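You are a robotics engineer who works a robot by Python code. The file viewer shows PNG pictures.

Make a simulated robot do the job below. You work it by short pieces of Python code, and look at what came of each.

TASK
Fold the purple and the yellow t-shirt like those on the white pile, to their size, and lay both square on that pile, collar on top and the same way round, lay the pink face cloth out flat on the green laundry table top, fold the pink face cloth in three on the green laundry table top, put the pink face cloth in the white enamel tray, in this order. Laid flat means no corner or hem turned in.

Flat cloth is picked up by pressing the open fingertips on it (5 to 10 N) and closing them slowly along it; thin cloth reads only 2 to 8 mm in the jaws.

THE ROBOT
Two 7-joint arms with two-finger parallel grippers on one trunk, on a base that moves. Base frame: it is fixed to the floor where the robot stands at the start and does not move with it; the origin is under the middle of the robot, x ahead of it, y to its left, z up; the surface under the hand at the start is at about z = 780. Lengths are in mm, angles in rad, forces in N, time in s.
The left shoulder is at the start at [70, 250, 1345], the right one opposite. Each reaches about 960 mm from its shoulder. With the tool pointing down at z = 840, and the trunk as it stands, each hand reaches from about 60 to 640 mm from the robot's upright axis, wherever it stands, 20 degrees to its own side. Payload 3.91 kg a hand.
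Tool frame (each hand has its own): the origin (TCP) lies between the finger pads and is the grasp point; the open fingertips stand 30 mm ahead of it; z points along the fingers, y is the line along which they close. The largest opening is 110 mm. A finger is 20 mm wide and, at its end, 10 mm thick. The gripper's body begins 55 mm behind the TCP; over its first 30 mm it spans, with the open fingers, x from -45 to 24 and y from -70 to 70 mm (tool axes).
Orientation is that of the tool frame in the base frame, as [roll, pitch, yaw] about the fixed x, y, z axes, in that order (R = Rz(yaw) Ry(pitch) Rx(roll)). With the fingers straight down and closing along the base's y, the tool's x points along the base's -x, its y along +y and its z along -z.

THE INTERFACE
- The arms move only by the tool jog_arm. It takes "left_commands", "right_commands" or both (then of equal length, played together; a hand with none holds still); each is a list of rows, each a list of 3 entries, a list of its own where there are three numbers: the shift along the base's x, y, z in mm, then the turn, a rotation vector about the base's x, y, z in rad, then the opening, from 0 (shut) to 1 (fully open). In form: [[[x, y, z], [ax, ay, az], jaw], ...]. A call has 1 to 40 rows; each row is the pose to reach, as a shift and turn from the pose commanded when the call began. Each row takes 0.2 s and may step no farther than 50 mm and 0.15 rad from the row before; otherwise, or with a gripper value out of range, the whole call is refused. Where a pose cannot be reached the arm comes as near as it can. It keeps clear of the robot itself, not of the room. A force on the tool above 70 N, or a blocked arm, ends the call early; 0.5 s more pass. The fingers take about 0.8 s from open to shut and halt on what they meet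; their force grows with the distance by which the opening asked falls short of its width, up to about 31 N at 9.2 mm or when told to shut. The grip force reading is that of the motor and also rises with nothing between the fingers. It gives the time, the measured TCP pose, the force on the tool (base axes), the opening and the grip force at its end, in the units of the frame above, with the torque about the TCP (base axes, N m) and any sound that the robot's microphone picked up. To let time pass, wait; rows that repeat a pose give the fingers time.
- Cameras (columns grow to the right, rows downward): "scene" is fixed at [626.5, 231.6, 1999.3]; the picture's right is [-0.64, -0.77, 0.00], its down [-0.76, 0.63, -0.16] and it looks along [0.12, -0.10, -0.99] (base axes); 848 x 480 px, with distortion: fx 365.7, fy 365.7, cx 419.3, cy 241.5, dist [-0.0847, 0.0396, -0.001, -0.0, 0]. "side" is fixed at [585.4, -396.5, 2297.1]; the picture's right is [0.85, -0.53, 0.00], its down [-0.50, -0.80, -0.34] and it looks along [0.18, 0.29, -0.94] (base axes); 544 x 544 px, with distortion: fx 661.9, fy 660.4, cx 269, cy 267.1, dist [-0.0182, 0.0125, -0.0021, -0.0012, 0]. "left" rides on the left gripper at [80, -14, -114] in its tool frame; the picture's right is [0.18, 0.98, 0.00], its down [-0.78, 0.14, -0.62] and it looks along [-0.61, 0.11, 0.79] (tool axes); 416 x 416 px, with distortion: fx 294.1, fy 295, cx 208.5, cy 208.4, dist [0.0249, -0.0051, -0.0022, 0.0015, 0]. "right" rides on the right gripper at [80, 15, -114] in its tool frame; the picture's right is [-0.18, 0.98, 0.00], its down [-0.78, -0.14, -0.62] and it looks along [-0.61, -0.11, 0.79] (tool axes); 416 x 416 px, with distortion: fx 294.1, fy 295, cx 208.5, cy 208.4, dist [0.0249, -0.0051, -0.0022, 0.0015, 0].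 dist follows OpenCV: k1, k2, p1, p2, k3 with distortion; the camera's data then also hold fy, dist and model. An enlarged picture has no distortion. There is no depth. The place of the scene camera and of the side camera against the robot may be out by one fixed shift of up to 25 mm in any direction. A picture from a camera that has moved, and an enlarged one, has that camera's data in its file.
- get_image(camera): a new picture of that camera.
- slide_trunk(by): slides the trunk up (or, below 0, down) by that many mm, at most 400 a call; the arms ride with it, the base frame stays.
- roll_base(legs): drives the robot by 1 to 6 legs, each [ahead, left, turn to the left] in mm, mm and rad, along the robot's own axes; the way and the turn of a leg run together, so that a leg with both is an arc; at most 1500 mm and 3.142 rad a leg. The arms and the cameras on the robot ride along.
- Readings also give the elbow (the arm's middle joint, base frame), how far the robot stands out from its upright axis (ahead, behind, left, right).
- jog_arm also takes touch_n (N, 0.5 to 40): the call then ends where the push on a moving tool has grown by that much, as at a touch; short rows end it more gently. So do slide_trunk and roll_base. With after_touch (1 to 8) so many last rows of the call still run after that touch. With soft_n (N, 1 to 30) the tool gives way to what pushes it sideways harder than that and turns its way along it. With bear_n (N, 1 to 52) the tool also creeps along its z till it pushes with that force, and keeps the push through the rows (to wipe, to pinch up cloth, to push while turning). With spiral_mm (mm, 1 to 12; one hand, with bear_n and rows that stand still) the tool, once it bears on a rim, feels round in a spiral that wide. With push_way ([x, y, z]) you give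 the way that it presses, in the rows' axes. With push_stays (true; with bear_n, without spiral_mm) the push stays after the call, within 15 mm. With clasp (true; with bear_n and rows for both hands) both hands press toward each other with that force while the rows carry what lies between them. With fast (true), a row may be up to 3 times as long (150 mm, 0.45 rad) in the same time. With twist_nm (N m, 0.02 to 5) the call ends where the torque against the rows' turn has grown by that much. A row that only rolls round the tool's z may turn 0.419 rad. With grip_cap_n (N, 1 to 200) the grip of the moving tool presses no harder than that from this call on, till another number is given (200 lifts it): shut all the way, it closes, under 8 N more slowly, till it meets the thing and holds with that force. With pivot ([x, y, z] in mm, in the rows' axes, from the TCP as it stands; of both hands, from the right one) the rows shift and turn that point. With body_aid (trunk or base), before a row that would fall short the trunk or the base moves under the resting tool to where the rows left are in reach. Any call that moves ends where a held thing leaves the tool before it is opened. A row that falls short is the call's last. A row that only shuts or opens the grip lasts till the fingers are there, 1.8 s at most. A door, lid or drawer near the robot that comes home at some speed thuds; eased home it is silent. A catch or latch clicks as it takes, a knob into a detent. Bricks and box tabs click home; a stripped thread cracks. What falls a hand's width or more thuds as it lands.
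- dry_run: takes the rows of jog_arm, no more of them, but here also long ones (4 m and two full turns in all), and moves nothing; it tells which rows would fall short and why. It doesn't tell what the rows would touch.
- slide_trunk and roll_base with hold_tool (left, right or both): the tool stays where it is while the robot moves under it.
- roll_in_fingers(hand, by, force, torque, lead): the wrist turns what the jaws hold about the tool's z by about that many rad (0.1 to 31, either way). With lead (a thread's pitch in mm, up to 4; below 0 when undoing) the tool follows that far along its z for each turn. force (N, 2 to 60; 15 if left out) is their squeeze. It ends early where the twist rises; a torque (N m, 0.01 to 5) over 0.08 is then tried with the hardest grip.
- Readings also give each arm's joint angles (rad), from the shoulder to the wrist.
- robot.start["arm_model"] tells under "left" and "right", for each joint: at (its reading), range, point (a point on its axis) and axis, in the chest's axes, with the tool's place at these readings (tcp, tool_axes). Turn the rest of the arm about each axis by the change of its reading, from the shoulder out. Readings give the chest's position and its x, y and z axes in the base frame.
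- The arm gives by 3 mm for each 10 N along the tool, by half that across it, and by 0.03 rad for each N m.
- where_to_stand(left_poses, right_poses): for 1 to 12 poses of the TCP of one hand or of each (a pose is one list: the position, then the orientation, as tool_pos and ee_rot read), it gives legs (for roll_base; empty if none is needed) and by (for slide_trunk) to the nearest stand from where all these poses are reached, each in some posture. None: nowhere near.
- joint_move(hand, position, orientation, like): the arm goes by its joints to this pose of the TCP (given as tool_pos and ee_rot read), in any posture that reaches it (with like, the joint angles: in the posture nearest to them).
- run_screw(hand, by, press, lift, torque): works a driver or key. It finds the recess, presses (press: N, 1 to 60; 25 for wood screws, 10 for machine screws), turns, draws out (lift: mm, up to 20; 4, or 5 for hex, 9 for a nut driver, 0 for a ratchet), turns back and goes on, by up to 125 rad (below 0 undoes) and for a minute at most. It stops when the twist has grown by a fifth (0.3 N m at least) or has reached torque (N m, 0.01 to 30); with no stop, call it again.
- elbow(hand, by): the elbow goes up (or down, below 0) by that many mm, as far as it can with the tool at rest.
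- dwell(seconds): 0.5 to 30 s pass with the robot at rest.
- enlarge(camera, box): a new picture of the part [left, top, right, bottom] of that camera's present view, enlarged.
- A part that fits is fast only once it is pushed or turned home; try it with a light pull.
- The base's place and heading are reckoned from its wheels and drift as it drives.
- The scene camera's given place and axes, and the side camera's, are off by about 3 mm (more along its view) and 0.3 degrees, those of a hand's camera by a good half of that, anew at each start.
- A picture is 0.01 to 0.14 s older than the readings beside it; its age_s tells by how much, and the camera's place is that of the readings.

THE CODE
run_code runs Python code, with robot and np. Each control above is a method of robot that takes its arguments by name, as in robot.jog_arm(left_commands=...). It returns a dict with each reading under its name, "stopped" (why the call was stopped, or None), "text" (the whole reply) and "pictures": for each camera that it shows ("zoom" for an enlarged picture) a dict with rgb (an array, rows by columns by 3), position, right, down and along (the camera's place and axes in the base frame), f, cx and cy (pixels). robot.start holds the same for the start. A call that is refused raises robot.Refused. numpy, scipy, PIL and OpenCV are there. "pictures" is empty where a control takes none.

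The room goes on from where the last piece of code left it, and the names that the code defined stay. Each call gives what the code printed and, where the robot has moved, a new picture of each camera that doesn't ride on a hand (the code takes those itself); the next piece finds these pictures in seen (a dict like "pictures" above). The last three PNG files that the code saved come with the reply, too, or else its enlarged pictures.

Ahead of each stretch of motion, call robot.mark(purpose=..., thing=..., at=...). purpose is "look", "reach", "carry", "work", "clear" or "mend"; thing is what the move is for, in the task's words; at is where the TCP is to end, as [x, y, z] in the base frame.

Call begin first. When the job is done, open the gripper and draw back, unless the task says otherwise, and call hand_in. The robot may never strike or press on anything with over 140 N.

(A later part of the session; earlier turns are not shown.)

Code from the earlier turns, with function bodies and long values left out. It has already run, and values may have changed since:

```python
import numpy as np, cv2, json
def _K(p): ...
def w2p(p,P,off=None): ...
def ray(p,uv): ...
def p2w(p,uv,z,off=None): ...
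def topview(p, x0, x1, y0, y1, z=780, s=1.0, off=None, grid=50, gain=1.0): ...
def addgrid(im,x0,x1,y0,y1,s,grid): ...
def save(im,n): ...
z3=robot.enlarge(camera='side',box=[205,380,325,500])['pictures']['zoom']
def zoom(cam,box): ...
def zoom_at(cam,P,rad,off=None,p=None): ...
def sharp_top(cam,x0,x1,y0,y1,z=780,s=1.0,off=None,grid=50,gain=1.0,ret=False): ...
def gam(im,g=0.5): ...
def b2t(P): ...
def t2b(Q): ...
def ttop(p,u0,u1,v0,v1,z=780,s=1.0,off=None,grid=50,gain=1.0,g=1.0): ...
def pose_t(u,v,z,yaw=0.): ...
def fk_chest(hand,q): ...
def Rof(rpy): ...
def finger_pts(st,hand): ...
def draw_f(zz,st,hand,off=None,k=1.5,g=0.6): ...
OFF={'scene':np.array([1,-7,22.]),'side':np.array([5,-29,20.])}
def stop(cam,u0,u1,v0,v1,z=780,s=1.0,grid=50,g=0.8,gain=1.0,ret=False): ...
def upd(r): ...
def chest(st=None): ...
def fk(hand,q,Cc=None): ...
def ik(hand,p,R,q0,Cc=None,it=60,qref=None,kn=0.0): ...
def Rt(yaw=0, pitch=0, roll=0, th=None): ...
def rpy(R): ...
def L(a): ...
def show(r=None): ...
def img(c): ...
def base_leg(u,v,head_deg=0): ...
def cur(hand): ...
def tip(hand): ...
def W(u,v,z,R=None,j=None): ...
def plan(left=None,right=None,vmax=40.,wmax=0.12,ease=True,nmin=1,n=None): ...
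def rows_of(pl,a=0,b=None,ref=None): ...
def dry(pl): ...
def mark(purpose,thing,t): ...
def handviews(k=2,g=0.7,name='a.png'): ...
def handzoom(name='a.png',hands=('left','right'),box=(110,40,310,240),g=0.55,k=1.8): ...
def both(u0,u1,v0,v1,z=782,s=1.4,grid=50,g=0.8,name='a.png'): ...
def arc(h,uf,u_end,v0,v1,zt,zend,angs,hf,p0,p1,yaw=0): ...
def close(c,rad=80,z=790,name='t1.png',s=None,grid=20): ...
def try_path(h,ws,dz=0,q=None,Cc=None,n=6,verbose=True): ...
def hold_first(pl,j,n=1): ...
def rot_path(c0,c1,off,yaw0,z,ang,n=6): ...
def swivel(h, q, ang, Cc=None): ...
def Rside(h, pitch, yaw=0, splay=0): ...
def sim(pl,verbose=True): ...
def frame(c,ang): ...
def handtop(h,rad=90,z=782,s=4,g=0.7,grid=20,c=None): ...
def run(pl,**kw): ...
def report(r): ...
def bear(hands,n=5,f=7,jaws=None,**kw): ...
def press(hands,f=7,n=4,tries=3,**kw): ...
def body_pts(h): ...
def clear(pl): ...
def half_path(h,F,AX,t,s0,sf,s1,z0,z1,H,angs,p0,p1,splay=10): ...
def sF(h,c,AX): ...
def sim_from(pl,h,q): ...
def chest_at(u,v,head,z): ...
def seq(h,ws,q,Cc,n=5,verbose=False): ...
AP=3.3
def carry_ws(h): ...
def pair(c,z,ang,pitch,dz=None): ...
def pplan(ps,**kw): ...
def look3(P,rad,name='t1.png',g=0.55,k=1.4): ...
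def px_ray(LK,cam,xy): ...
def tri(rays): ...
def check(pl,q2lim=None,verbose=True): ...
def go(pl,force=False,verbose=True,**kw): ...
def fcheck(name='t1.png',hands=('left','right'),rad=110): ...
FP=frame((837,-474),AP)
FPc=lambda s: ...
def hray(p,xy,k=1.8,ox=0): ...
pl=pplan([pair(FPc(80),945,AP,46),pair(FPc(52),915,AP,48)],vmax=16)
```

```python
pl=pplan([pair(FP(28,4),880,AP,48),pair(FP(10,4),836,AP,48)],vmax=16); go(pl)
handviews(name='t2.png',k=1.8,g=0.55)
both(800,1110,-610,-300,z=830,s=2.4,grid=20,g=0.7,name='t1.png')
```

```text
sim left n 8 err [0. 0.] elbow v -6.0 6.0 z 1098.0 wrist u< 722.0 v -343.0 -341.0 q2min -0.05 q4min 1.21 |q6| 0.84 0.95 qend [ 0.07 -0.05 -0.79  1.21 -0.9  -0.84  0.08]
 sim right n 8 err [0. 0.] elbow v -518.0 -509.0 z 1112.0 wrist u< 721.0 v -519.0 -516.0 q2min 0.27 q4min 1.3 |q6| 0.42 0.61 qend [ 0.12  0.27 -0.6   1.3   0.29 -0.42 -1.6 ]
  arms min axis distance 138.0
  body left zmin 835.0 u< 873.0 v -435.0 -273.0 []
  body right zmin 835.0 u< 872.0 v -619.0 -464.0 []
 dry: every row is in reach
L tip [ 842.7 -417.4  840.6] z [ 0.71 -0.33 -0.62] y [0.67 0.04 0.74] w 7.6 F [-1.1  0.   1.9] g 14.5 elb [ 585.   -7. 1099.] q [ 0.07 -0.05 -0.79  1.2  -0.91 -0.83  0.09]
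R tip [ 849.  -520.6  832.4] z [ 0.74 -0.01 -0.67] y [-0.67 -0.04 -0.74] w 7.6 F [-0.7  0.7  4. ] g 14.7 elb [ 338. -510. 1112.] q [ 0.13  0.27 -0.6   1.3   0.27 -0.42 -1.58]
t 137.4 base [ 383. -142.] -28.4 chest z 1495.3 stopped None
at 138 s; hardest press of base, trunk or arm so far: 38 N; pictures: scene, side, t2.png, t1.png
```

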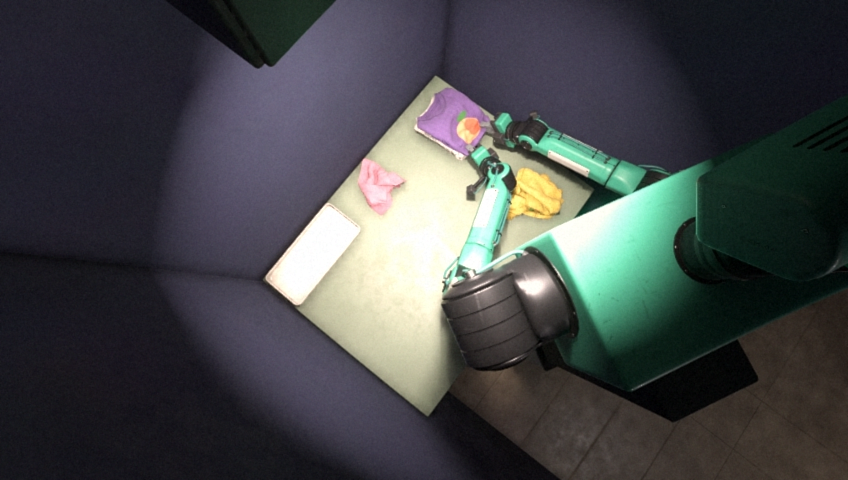

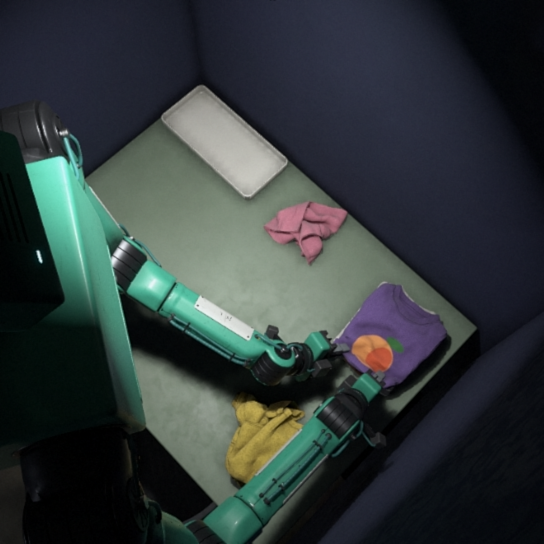

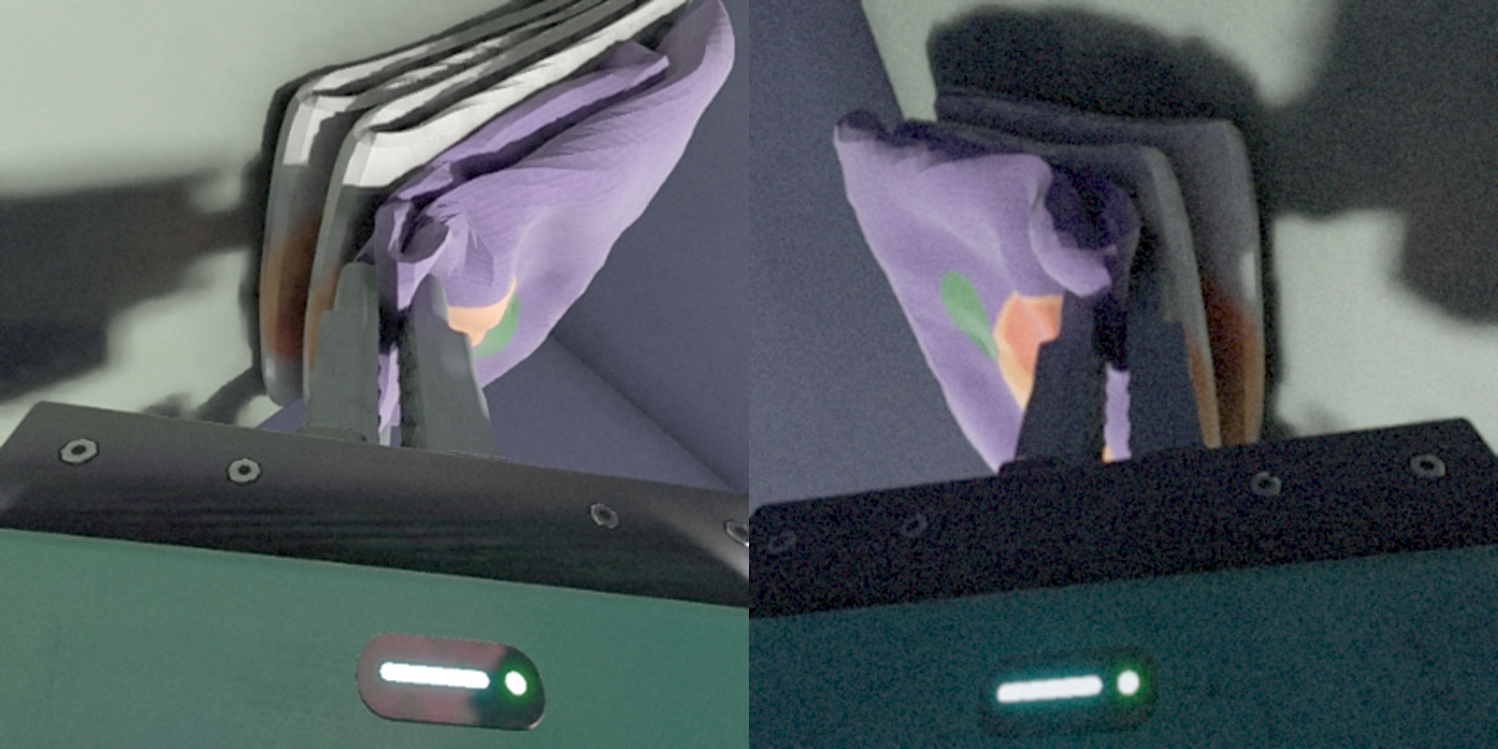

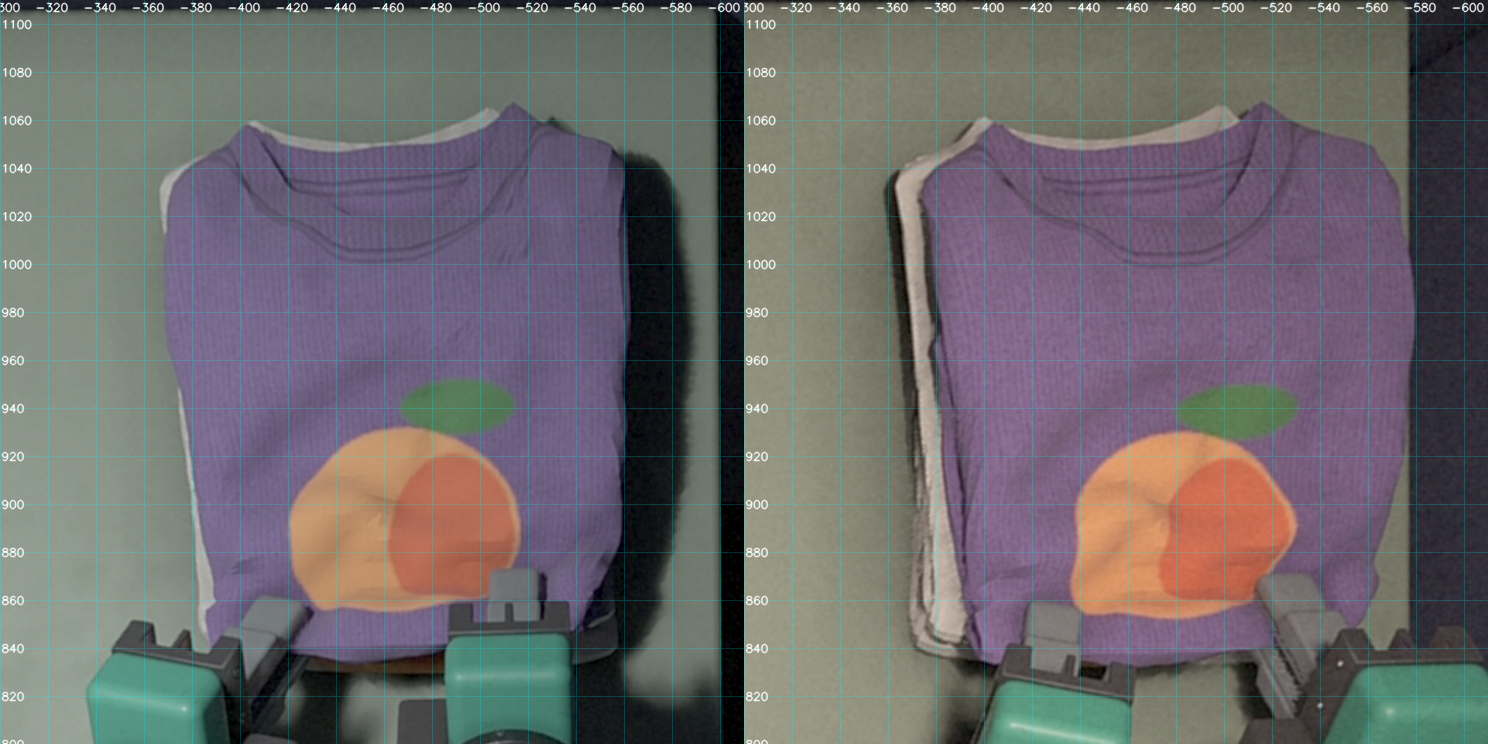

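```python
mark('clear','purple t-shirt',[*FP(-70,0),900])
pl=pplan([pair(FP(12,4),840,AP,48),pair(FP(-12,4),845,AP,48),pair(FP(-55,15),895,AP,42)],vmax=18)
for h in pl:
    a,b,c=pl[h]; pl[h]=(np.r_[[a[0]],a],np.r_[[b[0]],b],np.full(len(a)+1,22.))
go(pl,verbose=False)
handviews(name='t2.png',k=1.8,g=0.55)
both(800,1110,-610,-300,z=835,s=2.4,grid=20,g=0.7,name='t1.png')
```

```text
dry: every row is in reach
L tip [ 779.2 -410.9  898.6] z [ 0.64 -0.34 -0.69] y [0.74 0.04 0.67] w 21.4 F [-0.5  0.4  0.1] g 0.0 elb [ 543.   21. 1097.] q [-0.06 -0.04 -0.81  1.51 -0.75 -1.   -0.13]
R tip [ 785.1 -515.2  890.4] z [ 0.68 -0.01 -0.74] y [-0.74 -0.04 -0.67] w 21.6 F [0.4 0.1 0.5] g 0.1 elb [ 271. -518. 1119.] q [-0.02  0.37 -0.54  1.66  0.25 -0.7  -1.54]
t 140.3 base [ 384. -142.] -28.4 chest z 1495.5 stopped None
at 140 s; hardest press of base, trunk or arm so far: 38 N; pictures: scene, side, t2.png, t1.png
```

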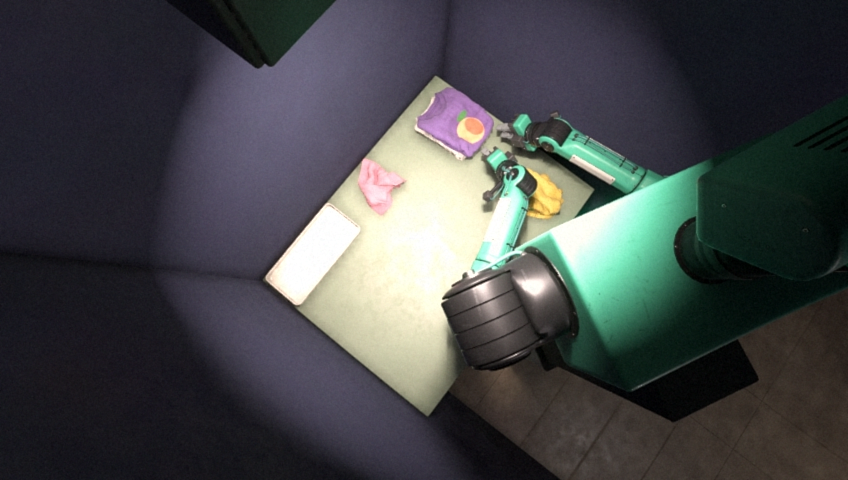

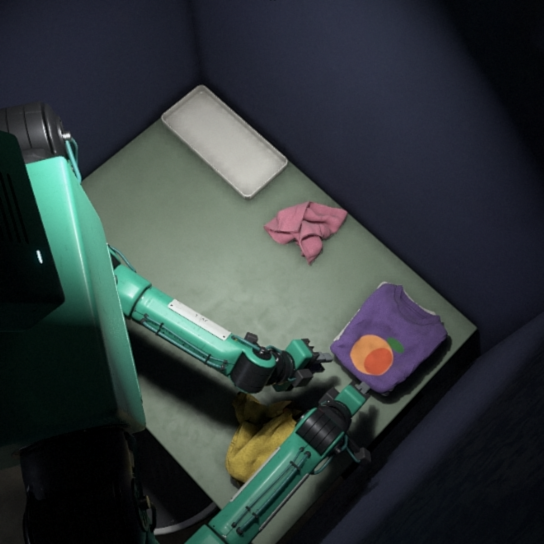

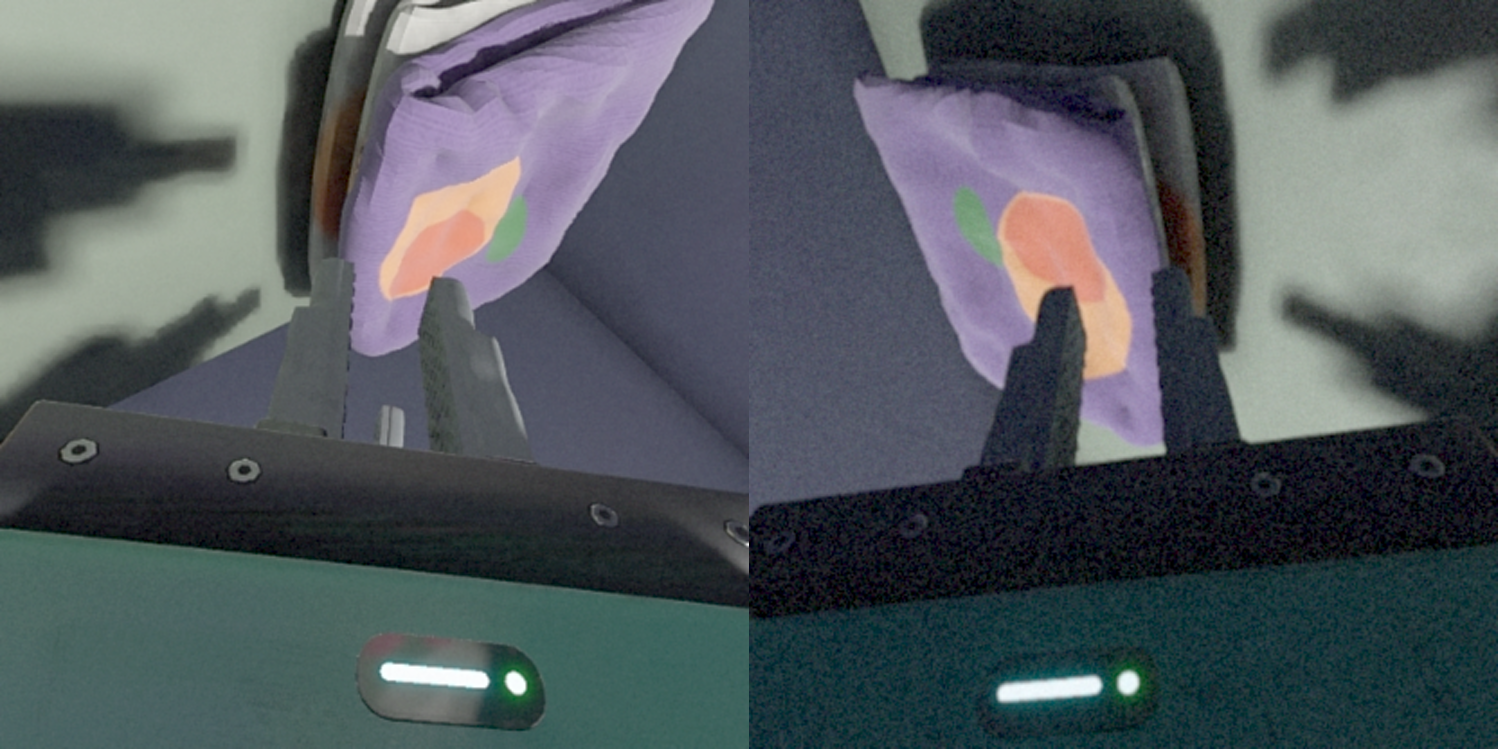

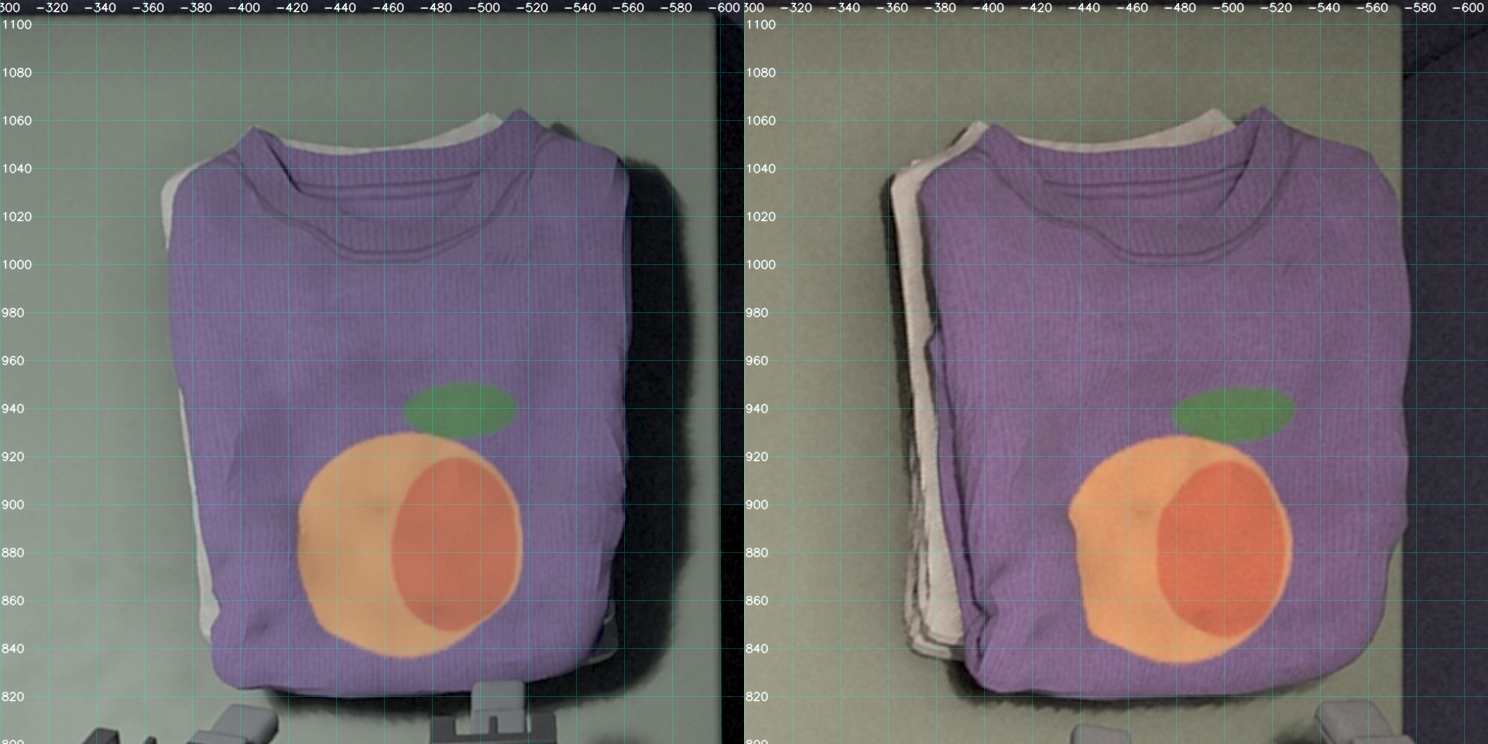

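```python
pR_=img('right'); pL_=img('left')
print('leaf',tri([hray(pL_,(508,228)),hray(pR_,(977,225),ox=749)]))
zl=zoom('left',[130,0,416,200]); zr=zoom('right',[30,0,300,260])
save(np.hstack([cv2.resize(gam(z['rgb'],0.5),None,fx=1.9,fy=1.9,interpolation=cv2.INTER_CUBIC) for z in (zl,zr)]),'t2.png')
LK=look3([940,-465,835],140,g=0.6)
```

```text
leaf (array([ 941.8, -494. ,  849.1]), np.float64(3.0))
at 140 s; hardest press of base, trunk or arm so far: 38 N; pictures: t2.png, t1.png
```

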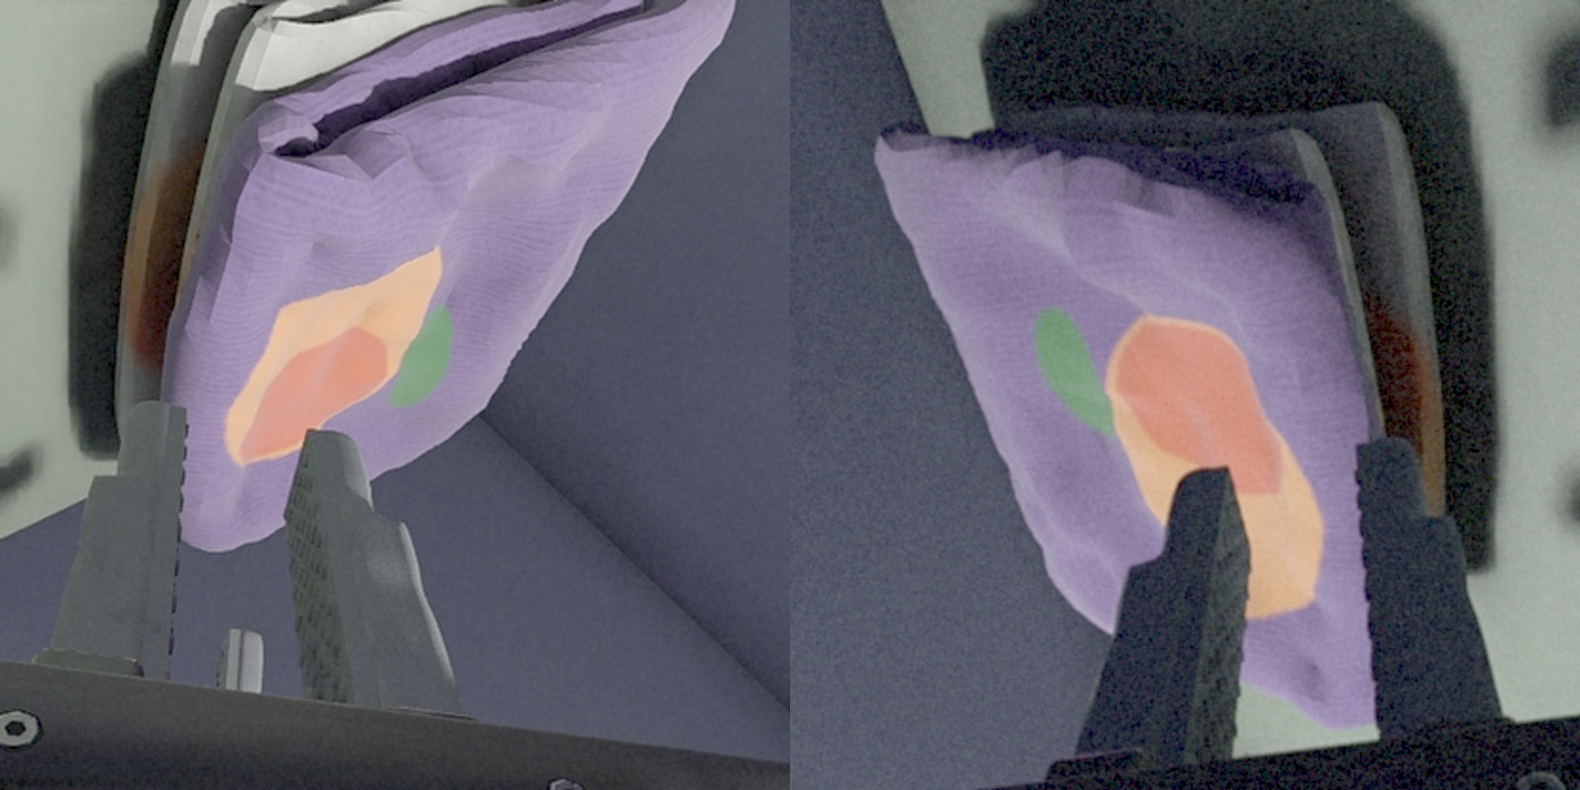

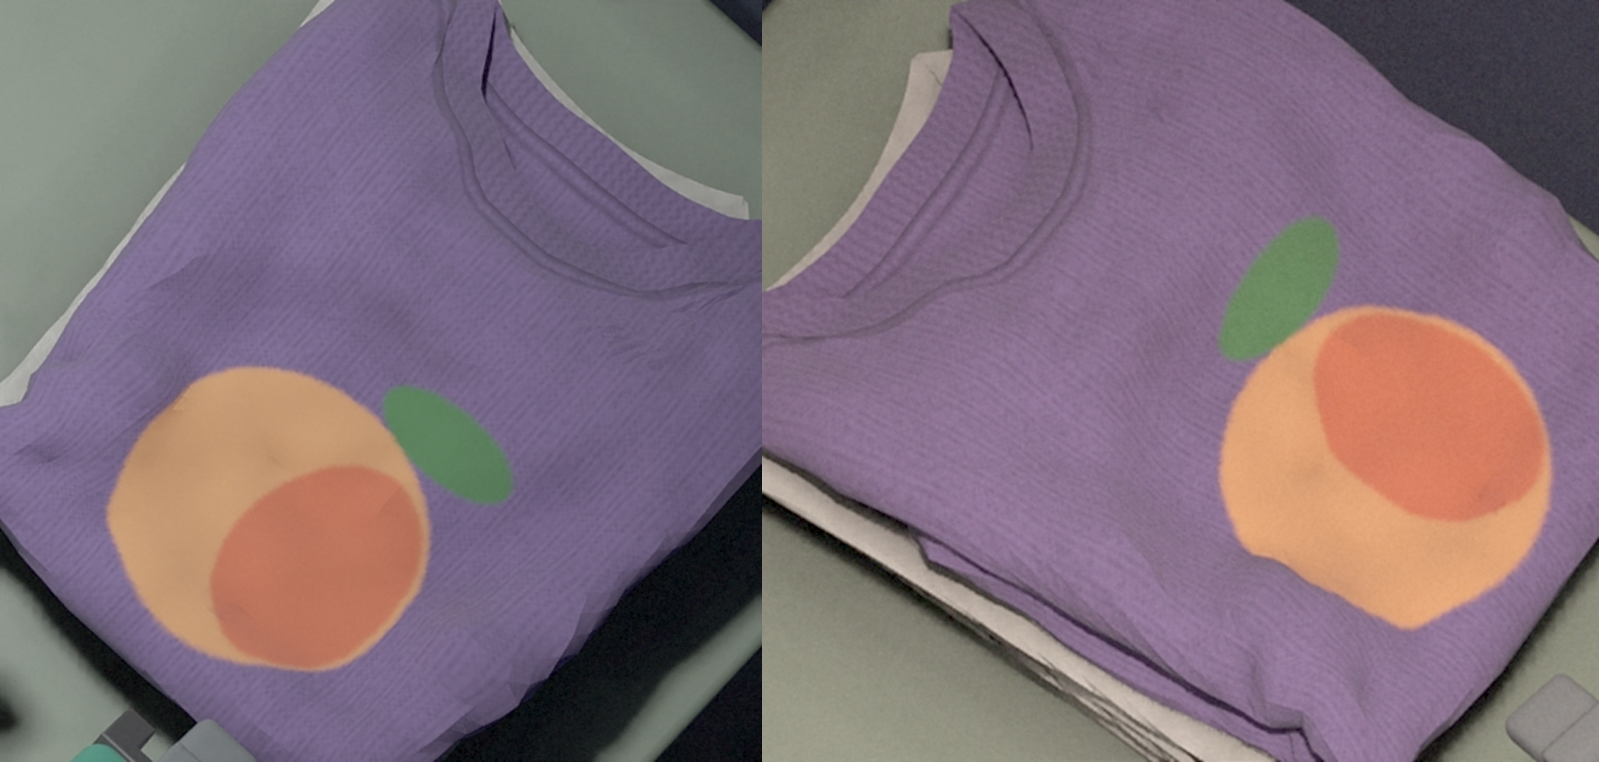

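```python
mark('reach','yellow t-shirt',[610,-325,850])
r=upd(robot.roll_base(legs=[base_leg(230,-135,0)])); report(r); show()
both(440,760,-580,-260,z=805,s=2.4,grid=20,g=0.7,name='t1.png')
handviews(name='t2.png',k=1.8,g=0.6)
```

```text
L tip [ 703.6 -177.4  899.1] z [ 0.72  0.01 -0.69] y [0.63 0.39 0.67] w 21.4 F [ 0.1 -0.   0.2] g 0.1 elb [ 288.   86. 1097.] q [-0.06 -0.04 -0.81  1.51 -0.75 -1.   -0.13]
R tip [ 759.6 -265.1  890.4] z [ 0.6   0.32 -0.74] y [-0.62 -0.39 -0.67] w 21.6 F [0.3 0.3 1. ] g 0.0 elb [ 312. -516. 1119.] q [-0.02  0.37 -0.54  1.65  0.24 -0.7  -1.54]
t 142.6 base [ 230. -132.] 0.6 chest z 1495.5 stopped None
at 143 s; hardest press of base, trunk or arm so far: 38 N; pictures: scene, side, t1.png, t2.png
```

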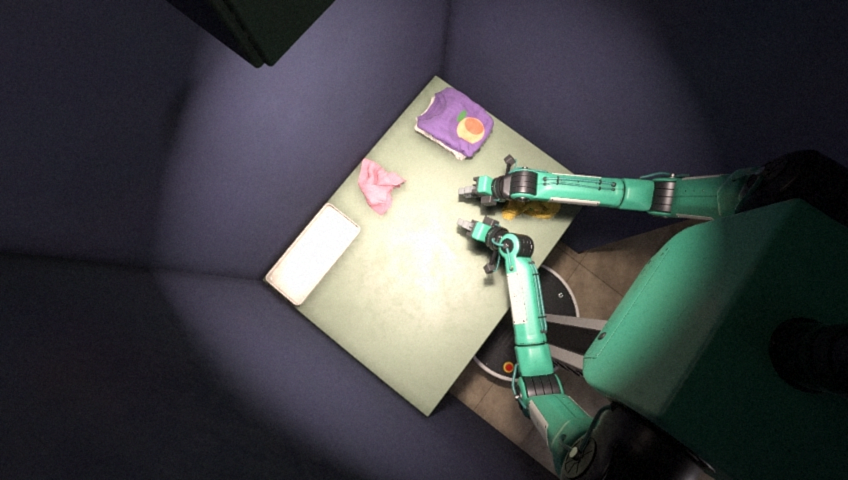

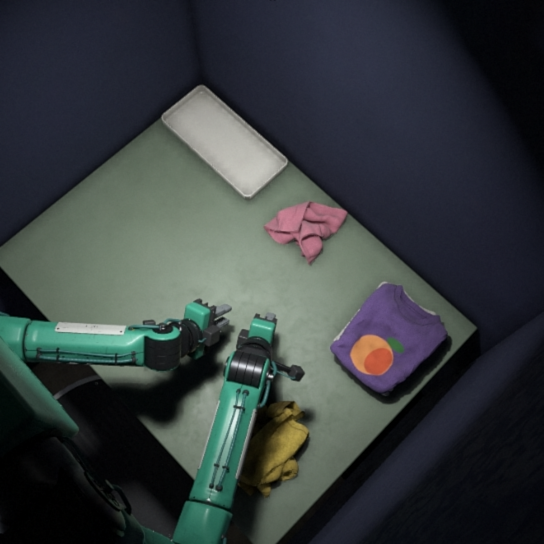

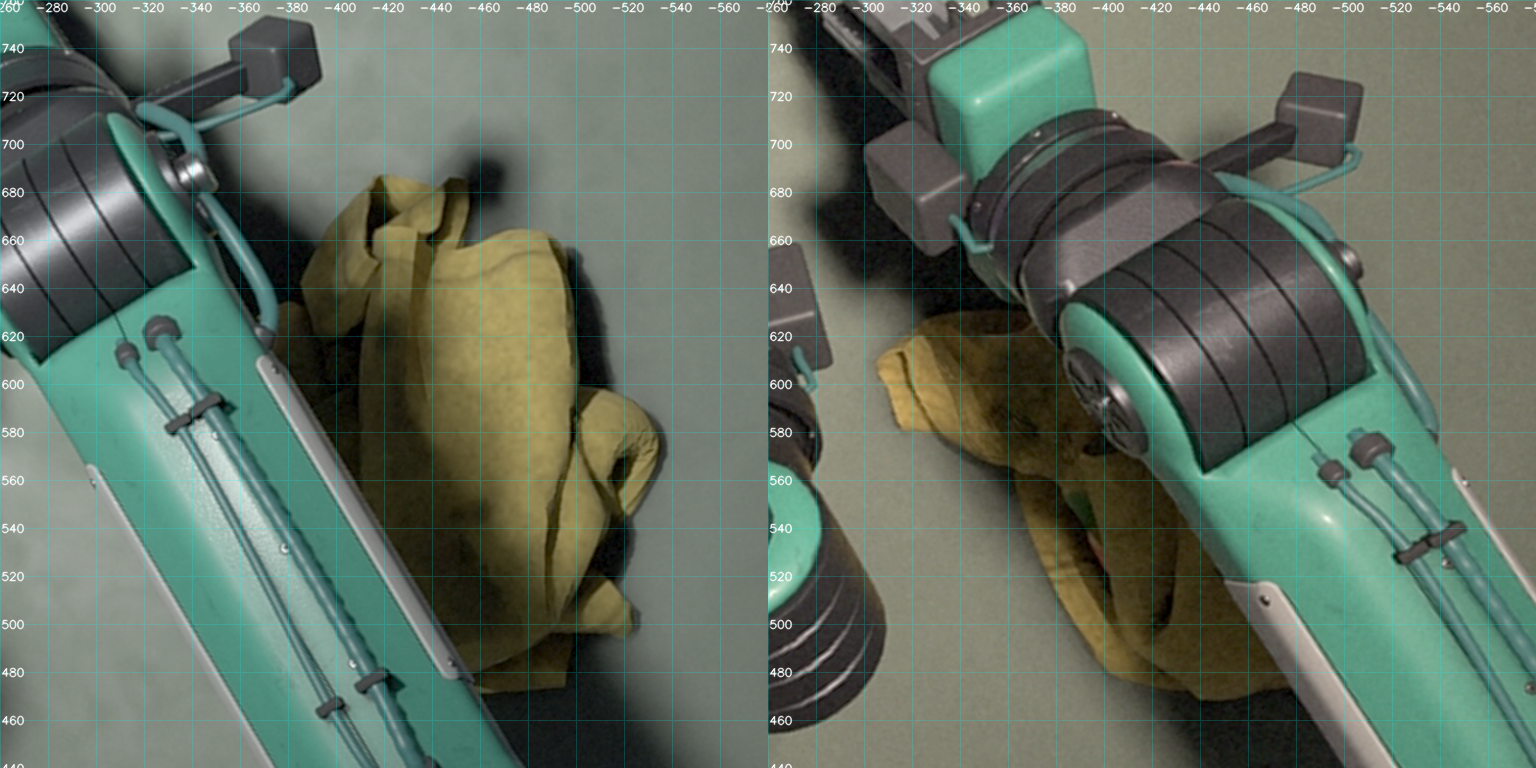

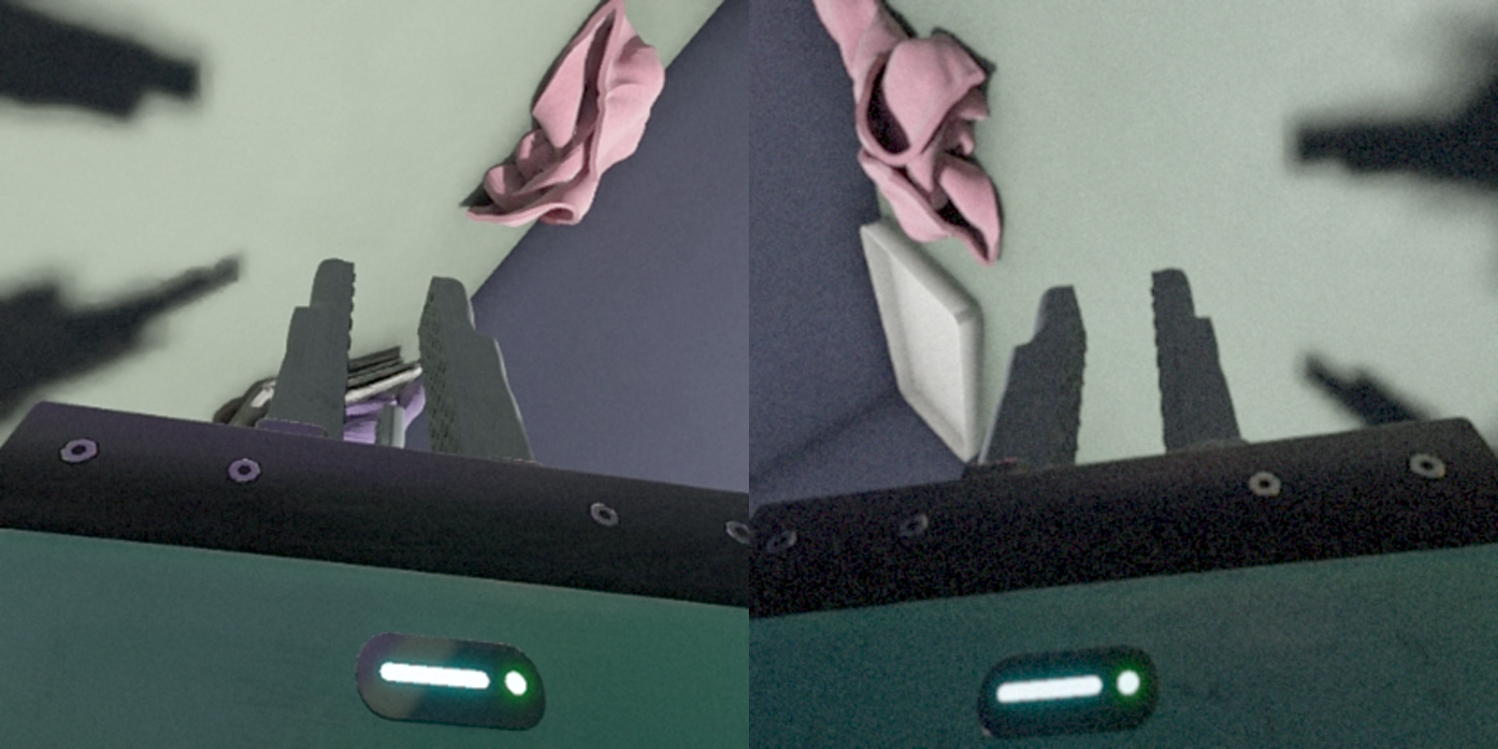

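```python
save(ttop(z3,450,710,-560,-290,z=805,s=4,off=OFF['side'],grid=20,g=0.6),'t1.png')
```

```text
at 143 s; hardest press of base, trunk or arm so far: 38 N; pictures: t1.png
```

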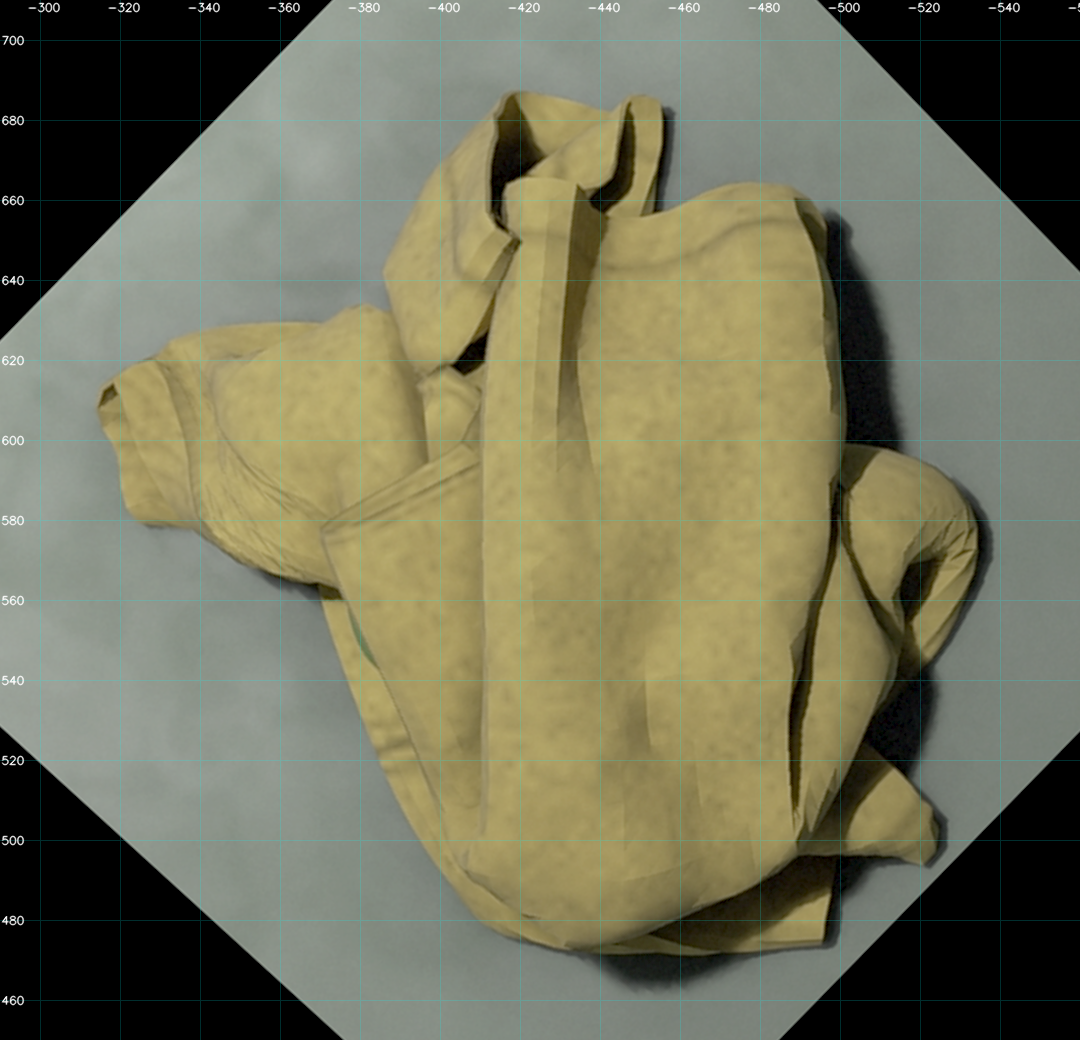

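```python
mark('reach','yellow t-shirt',[600,-400,900])
pl=plan(left=[W(650,-40,960,Rt(-35,25),40)],right=[W(560,-425,950,Rt(0,0),50)],vmax=40,wmax=0.13); go(pl)
zr=zoom('right',[40,0,376,250]); save(cv2.resize(gam(zr['rgb'],0.55),None,fx=2.2,fy=2.2,interpolation=cv2.INTER_CUBIC)[::-1,::-1],'t2.png')
```

```text
sim left n 22 err [0. 0.] elbow v 86.0 154.0 z 1097.0 wrist u< 570.0 v -177.0 14.0 q2min -0.04 q4min 1.52 |q6| 1.0 1.35 qend [-0.2   0.11 -0.38  2.01  0.12 -1.35 -0.22]
 sim right n 22 err [0. 0.] elbow v -514.0 -280.0 z 1106.0 wrist u< 620.0 v -425.0 -330.0 q2min -0.28 q4min 1.67 |q6| 0.72 1.77 qend [-0.26 -0.28  0.32  2.11 -0.18 -1.77 -0.42]
  arms min axis distance 140.0
  body left zmin 906.0 u< 701.0 v -246.0 79.0 []
  body right zmin 906.0 u< 762.0 v -495.0 -228.0 []
 dry: every row is in reach
L tip [650.7 -39.3 959.7] z [ 0.35 -0.25 -0.9 ] y [ 0.57  0.82 -0.  ] w 39.6 F [-0.4 -0.2  0.2] g 0.1 elb [ 235.  155. 1102.] q [-0.2   0.11 -0.38  2.01  0.12 -1.35 -0.22]
R tip [ 560.9 -424.7  950.1] z [-0.  0. -1.] y [-0.01  1.    0.  ] w 49.7 F [0.  0.1 0.1] g 0.0 elb [ 209. -321. 1111.] q [-0.28 -0.17  0.24  2.1  -0.09 -1.78 -0.3 ]
t 147.9 base [ 230. -132.] 0.6 chest z 1495.5 stopped None
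at 148 s; hardest press of base, trunk or arm so far: 38 N; pictures: scene, side, t2.png
```

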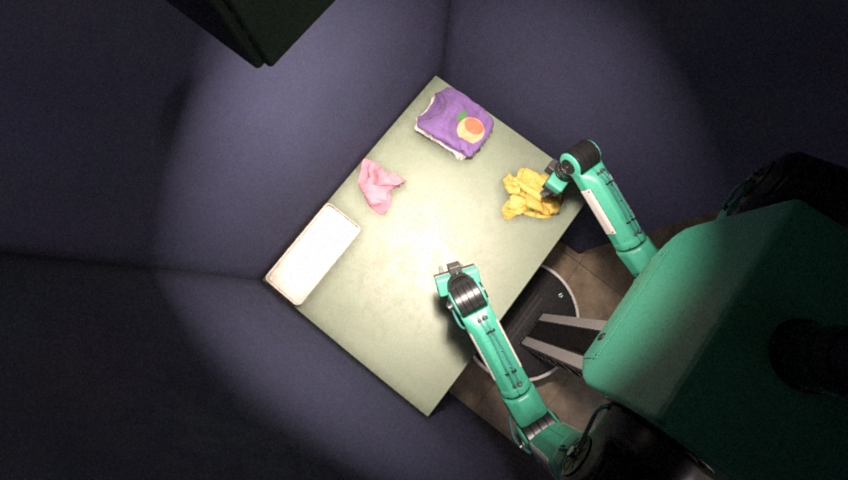

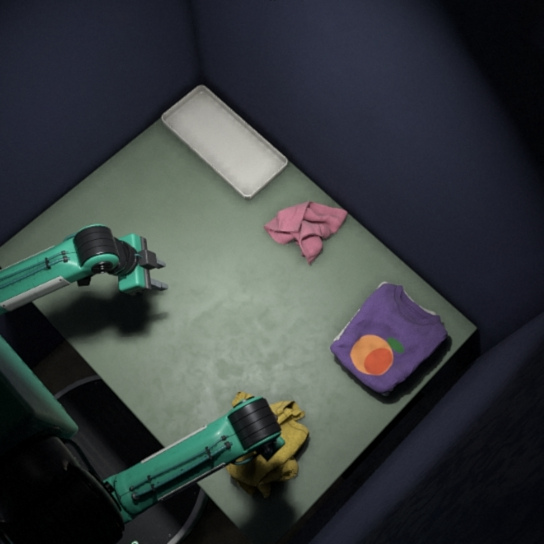

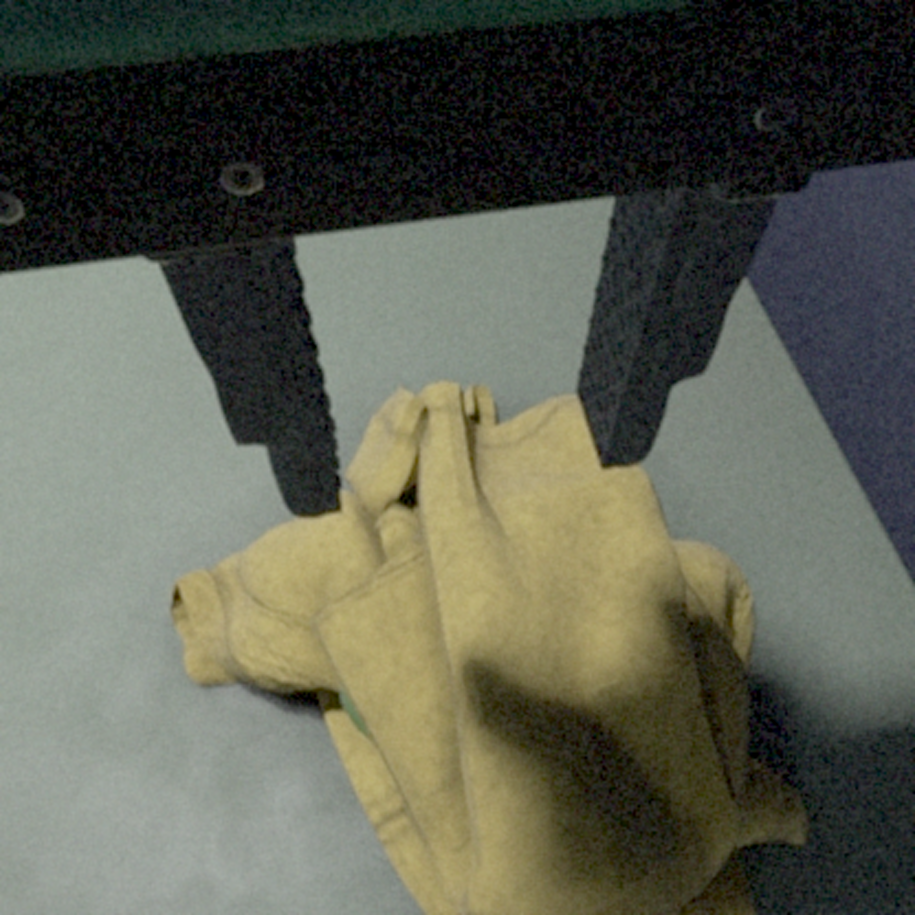

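```python
za=zoom('right',[215,60,325,170]); zb=zoom('right',[130,100,250,200])
save(np.hstack([cv2.resize(gam(z['rgb'],0.7),None,fx=1.9,fy=1.9,interpolation=cv2.INTER_CUBIC)[::-1,::-1] for z in (za,zb)]),'t2.png')
save(stop('scene',450,710,-560,-290,z=805,s=4,grid=20,g=0.7),'t1.png')
```

```text
at 148 s; hardest press of base, trunk or arm so far: 38 N; pictures: t2.png, t1.png
```

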